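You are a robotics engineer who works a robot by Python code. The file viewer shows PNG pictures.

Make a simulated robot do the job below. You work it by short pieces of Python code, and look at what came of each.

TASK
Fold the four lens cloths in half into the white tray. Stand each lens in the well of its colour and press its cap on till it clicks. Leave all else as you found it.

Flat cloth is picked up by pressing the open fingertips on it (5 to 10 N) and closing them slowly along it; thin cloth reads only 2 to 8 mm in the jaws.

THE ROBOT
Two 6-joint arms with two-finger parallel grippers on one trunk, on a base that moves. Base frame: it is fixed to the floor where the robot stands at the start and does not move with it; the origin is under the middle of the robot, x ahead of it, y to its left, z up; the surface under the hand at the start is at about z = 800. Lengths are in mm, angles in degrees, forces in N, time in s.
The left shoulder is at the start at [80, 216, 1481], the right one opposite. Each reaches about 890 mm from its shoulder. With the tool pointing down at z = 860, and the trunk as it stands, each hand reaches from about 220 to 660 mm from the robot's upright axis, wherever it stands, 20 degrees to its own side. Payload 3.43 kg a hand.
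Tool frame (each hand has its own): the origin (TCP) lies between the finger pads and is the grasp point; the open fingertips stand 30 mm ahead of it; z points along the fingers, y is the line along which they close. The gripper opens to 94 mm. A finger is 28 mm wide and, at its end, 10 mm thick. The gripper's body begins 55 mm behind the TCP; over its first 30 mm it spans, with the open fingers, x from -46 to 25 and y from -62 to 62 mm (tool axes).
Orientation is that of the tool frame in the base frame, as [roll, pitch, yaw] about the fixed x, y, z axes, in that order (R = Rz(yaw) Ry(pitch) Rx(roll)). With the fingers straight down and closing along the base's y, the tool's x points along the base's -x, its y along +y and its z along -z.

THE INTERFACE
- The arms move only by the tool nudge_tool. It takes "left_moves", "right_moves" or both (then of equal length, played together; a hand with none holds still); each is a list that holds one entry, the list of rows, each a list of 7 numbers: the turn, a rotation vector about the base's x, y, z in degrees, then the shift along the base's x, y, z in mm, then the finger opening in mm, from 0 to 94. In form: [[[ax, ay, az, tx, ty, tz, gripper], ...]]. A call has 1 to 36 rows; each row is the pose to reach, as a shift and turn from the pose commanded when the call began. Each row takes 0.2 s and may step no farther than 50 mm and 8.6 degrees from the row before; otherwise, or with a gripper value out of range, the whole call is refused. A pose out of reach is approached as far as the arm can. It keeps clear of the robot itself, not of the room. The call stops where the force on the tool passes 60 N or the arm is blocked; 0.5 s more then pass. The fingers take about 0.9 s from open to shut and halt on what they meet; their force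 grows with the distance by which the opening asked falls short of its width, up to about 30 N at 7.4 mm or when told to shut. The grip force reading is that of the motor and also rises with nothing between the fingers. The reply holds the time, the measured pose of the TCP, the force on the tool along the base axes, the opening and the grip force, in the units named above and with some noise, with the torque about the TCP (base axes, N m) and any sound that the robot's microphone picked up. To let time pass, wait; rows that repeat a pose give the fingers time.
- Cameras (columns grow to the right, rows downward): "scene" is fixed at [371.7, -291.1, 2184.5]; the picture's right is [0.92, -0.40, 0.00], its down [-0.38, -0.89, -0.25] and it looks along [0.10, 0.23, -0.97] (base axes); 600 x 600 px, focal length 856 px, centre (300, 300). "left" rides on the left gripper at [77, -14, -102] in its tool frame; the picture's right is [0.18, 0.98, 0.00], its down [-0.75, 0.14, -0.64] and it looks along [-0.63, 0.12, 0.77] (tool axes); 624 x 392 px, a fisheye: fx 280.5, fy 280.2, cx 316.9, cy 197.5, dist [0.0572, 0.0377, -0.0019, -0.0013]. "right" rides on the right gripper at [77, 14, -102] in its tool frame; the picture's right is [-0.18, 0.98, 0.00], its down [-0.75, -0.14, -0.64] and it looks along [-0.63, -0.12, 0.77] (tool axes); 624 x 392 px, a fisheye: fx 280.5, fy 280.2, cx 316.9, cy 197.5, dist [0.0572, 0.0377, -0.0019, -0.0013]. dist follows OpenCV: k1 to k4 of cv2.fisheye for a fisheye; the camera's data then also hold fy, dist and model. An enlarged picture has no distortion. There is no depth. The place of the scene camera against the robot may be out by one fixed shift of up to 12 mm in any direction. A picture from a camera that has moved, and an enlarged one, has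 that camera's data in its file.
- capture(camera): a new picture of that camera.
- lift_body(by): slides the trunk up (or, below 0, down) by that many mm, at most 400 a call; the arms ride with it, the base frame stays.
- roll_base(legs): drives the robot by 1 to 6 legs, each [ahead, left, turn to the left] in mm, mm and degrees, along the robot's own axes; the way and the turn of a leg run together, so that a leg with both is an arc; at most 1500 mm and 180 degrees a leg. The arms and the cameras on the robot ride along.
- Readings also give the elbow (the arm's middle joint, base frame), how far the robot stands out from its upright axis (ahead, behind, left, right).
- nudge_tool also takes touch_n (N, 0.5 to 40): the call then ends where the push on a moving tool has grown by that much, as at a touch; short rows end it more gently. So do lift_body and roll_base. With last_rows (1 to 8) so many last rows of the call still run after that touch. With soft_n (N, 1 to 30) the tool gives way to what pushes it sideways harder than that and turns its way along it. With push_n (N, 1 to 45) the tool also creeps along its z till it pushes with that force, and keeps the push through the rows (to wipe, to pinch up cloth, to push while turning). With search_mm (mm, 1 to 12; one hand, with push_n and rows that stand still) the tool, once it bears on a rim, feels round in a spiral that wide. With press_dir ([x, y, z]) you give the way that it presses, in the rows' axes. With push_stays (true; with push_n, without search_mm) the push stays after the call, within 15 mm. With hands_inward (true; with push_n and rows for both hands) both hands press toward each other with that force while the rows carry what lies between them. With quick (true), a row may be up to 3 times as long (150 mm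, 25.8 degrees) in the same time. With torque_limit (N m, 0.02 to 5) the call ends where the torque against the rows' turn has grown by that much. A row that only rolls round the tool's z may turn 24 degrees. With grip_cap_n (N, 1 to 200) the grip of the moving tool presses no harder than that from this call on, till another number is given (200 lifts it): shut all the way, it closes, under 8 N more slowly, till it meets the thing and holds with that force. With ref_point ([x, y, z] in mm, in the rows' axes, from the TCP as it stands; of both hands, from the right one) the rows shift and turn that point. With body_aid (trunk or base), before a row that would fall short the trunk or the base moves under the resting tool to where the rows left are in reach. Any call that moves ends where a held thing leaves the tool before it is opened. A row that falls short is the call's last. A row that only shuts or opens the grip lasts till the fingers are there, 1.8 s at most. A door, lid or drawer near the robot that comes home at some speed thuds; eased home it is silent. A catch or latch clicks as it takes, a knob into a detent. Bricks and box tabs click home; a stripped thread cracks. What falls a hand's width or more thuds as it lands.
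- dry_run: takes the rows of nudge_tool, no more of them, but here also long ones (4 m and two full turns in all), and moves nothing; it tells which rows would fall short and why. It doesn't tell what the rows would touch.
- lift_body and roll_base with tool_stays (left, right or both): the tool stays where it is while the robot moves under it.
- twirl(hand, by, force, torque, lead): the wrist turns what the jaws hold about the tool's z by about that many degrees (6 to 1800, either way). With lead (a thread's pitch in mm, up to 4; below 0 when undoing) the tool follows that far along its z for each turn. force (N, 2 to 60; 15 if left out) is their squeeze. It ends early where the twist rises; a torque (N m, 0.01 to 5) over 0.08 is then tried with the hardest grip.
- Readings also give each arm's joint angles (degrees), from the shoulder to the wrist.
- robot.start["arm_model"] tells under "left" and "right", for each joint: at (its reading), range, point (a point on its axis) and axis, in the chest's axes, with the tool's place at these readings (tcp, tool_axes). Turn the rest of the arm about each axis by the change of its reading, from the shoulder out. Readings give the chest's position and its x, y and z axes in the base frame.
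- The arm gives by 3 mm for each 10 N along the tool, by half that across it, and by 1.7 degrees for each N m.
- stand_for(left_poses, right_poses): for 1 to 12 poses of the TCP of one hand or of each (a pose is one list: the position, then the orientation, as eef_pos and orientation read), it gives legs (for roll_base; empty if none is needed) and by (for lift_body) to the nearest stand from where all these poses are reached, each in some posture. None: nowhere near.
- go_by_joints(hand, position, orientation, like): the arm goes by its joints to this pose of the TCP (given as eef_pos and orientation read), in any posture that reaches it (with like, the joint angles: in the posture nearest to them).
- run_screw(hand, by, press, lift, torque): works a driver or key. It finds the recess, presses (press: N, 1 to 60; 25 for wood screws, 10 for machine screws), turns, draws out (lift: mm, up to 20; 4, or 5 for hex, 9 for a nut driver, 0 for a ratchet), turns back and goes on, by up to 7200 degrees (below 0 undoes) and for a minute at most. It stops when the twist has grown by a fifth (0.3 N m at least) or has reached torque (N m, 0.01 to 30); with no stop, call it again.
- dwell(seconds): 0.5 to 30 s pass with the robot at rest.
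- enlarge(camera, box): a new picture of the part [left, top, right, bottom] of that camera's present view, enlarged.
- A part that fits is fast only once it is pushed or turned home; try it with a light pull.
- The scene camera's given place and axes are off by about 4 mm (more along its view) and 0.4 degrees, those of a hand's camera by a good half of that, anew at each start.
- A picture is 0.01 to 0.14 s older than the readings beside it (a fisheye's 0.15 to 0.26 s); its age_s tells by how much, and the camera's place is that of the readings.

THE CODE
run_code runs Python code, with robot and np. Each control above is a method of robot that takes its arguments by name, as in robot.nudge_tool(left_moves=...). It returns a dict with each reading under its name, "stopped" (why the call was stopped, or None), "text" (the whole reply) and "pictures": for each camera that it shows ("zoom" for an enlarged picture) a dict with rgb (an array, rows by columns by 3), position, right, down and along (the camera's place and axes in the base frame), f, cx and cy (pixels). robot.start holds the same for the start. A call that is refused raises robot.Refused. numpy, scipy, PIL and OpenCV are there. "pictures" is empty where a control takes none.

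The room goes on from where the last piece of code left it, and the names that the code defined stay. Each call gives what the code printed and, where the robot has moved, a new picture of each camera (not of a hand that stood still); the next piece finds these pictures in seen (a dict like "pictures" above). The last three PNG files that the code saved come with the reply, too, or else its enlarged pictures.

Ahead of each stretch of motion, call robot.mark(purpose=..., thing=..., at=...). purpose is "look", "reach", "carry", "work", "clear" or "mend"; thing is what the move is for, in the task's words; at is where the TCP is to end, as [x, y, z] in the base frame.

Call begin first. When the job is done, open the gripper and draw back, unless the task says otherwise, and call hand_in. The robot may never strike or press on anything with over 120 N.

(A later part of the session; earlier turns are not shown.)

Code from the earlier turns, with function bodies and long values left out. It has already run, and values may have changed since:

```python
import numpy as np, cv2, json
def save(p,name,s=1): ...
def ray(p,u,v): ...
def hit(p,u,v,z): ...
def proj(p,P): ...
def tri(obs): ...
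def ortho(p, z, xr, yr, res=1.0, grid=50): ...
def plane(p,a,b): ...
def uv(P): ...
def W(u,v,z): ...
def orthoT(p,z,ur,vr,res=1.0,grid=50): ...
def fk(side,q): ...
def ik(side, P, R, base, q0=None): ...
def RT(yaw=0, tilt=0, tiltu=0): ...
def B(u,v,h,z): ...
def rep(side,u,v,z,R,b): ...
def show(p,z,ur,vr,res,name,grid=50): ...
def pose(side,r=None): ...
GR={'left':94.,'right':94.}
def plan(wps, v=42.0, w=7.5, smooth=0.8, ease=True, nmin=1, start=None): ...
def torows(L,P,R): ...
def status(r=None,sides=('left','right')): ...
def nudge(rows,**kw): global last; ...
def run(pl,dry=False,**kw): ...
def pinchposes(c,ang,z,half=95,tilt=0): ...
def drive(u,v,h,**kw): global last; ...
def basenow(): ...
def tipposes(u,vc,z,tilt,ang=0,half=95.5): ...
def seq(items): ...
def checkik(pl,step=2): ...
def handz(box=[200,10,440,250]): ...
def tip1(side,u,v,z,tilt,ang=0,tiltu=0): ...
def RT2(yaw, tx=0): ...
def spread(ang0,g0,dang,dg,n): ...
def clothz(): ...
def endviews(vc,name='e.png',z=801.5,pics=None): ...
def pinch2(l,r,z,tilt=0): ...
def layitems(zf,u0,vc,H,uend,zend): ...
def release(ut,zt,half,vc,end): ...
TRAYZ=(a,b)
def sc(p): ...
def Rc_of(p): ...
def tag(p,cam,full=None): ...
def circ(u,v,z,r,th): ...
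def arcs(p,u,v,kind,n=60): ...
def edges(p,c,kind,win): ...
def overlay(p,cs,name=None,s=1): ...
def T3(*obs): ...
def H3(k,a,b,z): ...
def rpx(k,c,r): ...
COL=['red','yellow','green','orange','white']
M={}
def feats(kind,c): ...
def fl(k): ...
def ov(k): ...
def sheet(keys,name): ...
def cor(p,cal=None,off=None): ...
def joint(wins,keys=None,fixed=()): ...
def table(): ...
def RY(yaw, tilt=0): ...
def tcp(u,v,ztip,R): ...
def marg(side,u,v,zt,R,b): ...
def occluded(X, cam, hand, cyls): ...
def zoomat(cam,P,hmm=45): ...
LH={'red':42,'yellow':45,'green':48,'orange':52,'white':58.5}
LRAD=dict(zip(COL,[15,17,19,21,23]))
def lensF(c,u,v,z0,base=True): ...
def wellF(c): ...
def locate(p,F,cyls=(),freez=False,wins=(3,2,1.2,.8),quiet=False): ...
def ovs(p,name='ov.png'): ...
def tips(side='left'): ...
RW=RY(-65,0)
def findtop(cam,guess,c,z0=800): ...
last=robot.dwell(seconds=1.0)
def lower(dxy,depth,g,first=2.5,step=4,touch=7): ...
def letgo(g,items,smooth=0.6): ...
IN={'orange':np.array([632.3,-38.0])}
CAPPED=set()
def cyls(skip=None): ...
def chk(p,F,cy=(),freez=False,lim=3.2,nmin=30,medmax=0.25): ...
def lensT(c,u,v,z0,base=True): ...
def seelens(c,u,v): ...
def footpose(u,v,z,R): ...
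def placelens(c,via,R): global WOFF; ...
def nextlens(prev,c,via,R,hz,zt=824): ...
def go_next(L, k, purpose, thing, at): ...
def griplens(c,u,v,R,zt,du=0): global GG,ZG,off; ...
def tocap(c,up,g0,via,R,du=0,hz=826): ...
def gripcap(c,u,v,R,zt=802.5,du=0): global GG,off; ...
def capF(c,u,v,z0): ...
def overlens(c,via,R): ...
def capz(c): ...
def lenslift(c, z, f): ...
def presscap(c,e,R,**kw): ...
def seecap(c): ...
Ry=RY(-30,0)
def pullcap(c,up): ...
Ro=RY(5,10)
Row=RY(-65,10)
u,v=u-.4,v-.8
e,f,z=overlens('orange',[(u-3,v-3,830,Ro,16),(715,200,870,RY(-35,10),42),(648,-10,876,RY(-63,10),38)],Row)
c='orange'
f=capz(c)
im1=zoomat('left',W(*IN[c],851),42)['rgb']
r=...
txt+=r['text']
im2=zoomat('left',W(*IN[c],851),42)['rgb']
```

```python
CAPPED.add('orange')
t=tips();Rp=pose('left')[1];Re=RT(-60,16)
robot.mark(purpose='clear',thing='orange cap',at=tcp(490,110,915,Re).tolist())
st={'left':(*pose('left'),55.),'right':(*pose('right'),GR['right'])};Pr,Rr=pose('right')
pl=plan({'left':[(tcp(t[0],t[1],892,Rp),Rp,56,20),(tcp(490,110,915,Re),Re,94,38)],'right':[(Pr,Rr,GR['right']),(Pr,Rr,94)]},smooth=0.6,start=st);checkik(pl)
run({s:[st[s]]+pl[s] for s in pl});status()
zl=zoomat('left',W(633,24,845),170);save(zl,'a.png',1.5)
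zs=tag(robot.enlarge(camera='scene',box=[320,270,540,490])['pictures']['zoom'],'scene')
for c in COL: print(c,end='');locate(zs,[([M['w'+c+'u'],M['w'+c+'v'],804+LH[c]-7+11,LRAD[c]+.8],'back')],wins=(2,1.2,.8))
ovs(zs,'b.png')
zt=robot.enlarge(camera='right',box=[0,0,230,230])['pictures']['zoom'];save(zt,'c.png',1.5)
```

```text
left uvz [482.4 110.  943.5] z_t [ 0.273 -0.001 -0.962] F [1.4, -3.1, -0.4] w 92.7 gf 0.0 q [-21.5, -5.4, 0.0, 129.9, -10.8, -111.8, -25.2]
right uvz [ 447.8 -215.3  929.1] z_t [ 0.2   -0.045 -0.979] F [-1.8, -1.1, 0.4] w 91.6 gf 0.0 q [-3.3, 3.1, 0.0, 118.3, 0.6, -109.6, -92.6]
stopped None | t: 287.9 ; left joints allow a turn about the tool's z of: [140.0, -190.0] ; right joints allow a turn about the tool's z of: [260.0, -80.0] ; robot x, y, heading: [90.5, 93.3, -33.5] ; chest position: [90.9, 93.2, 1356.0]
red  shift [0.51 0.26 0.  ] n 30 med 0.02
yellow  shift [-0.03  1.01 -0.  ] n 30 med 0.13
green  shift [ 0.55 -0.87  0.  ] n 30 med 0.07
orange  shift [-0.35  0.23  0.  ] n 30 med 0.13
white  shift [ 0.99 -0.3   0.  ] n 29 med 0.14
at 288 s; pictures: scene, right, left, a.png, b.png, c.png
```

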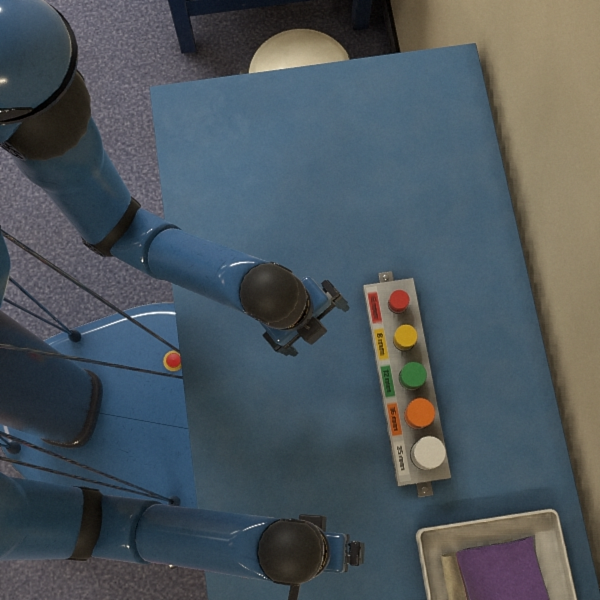

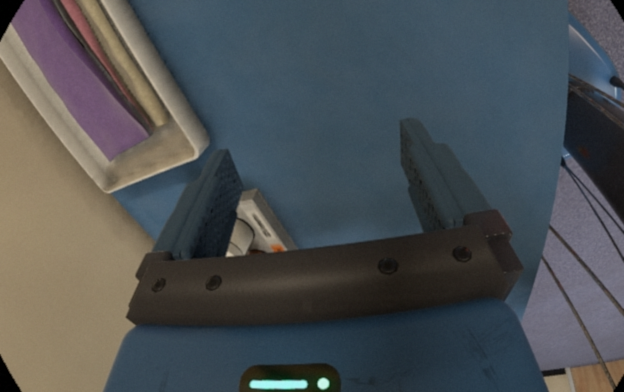

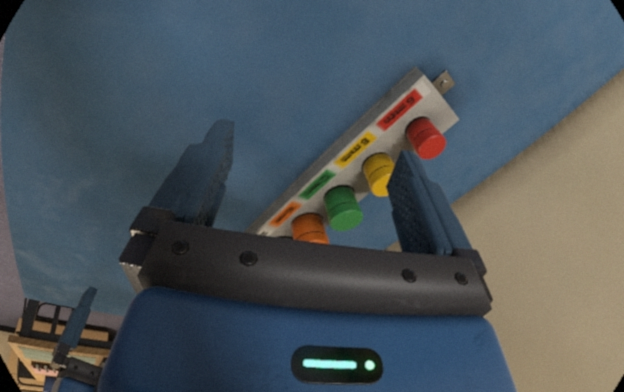

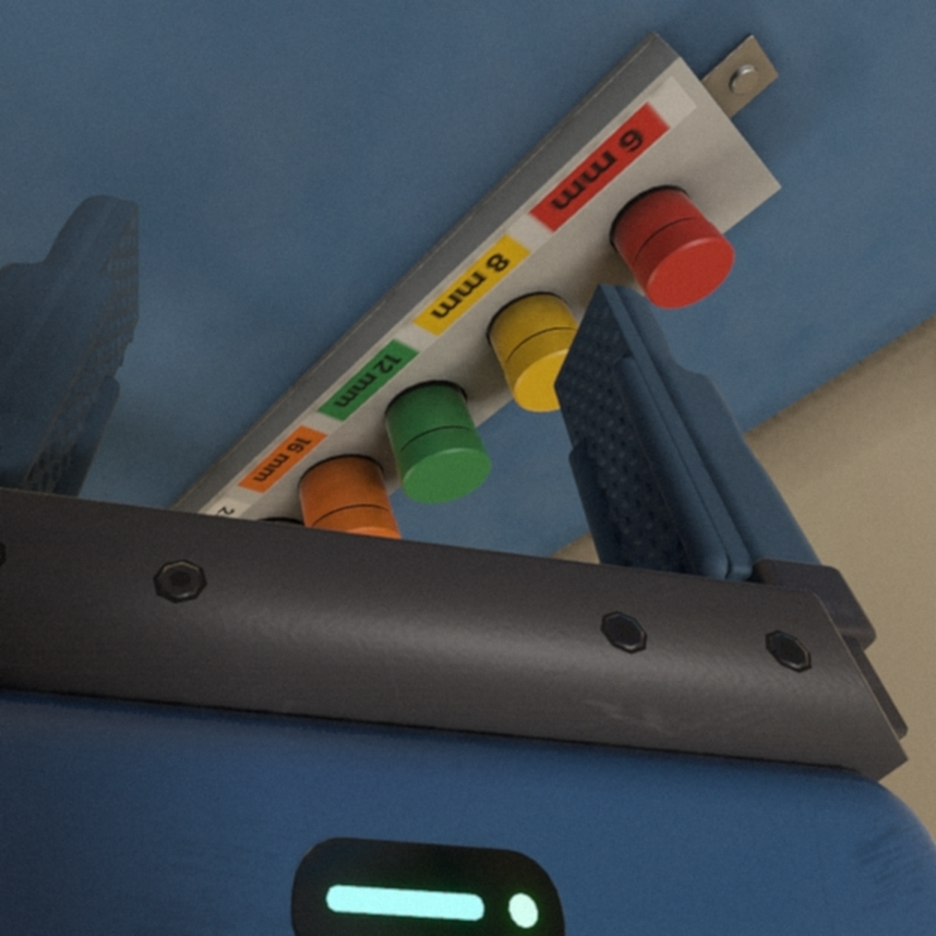

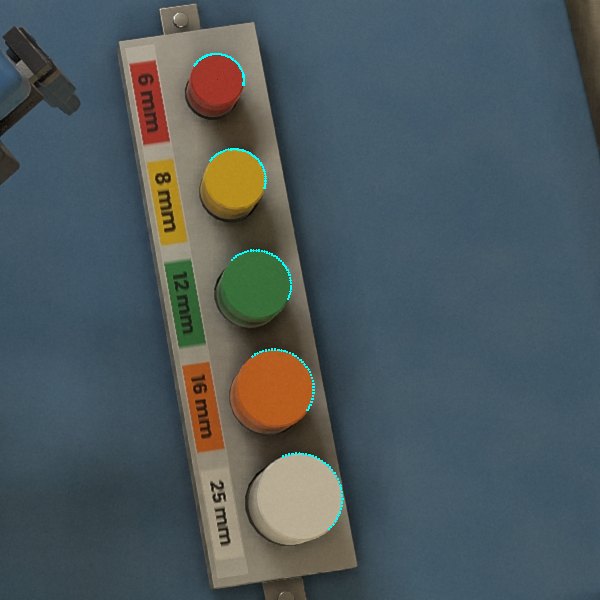

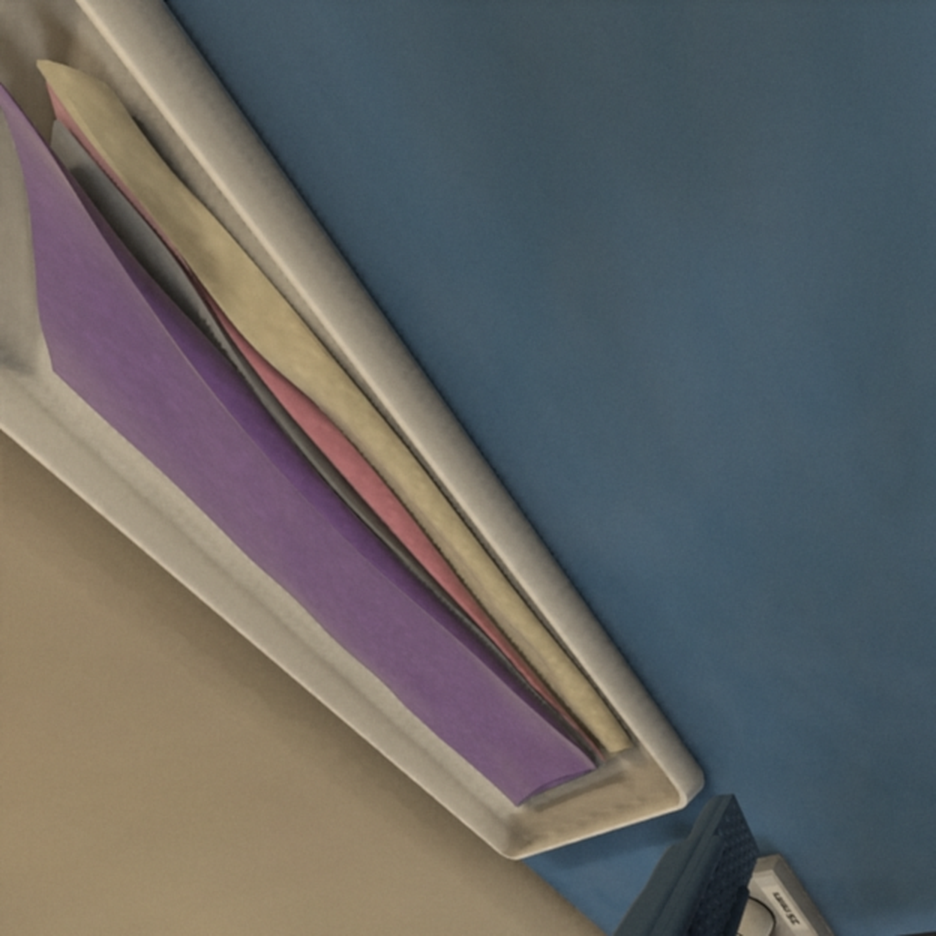

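```python
zt2=tag(zt,'right',seen['right']);a,b=TRAYZ
for z in (816,822,828,834,840,846):
    A=np.array([uv(hit(cor(zt2),x/1.5,y/1.5,z))[:2] for x,y in [(160,325),(250,440),(330,525),(420,600)]]).round()
    Bq=np.array([uv(hit(b,x-624,y,z))[:2] for x,y in [(866,330),(880,430),(903,515)]]).round()
    print(z,A.tolist(),Bq.tolist())
save(np.hstack([np.array(orthoT(cor(zt2),z,(590,830),(-560,-200),0.55)) for z in (815,832)]),'a.png')
zc=robot.enlarge(camera='right',box=[20,20,170,170])['pictures']['zoom'];save(zc,'b.png',1.5)
zd2=robot.enlarge(camera='scene',box=[430,520,560,600])['pictures']['zoom'];save(zd2,'c.png')
```

```text
816 [[688.0, -467.0], [697.0, -435.0], [696.0, -402.0], [683.0, -362.0]] [[671.0, -442.0], [678.0, -378.0], [677.0, -306.0]]
822 [[680.0, -462.0], [688.0, -431.0], [687.0, -399.0], [674.0, -360.0]] [[668.0, -445.0], [674.0, -383.0], [674.0, -313.0]]
828 [[671.0, -457.0], [679.0, -426.0], [679.0, -395.0], [666.0, -358.0]] [[664.0, -448.0], [671.0, -388.0], [670.0, -320.0]]
834 [[663.0, -451.0], [671.0, -422.0], [670.0, -392.0], [658.0, -355.0]] [[661.0, -451.0], [667.0, -393.0], [667.0, -326.0]]
840 [[655.0, -446.0], [662.0, -418.0], [661.0, -389.0], [650.0, -353.0]] [[658.0, -454.0], [664.0, -398.0], [663.0, -333.0]]
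846 [[646.0, -441.0], [653.0, -413.0], [653.0, -385.0], [641.0, -351.0]] [[654.0, -457.0], [660.0, -402.0], [660.0, -340.0]]
at 288 s; pictures: a.png, b.png, c.png
```

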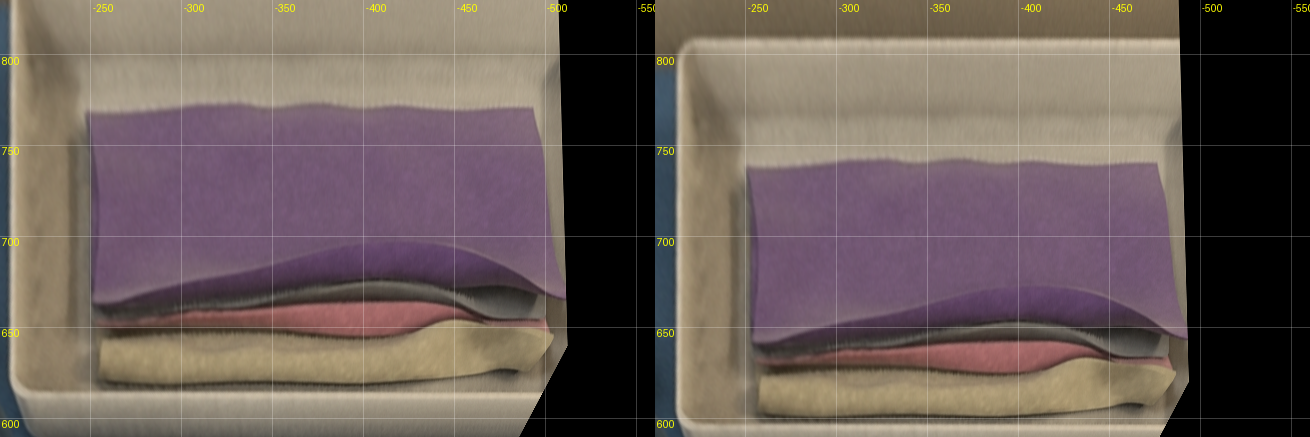

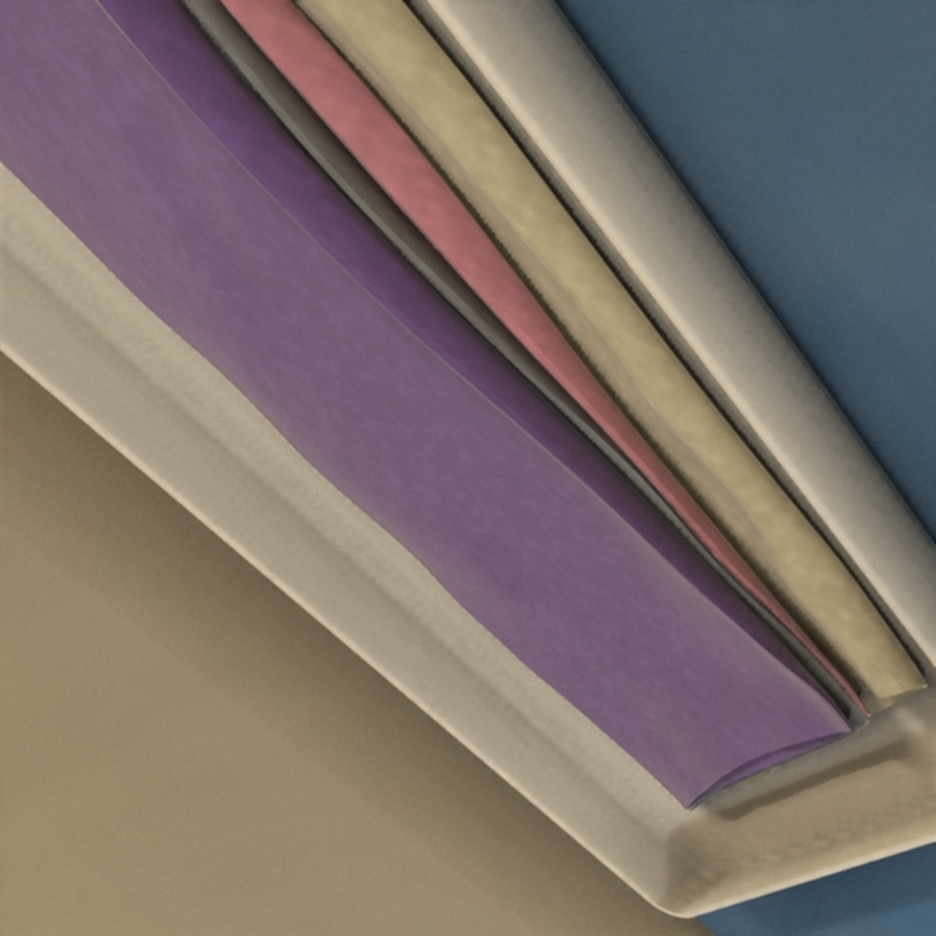

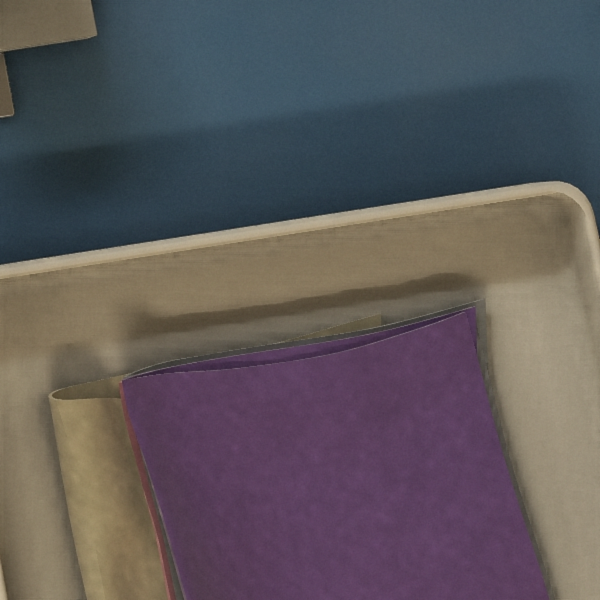

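Request:
hand_in()

```text
Handed in.
```

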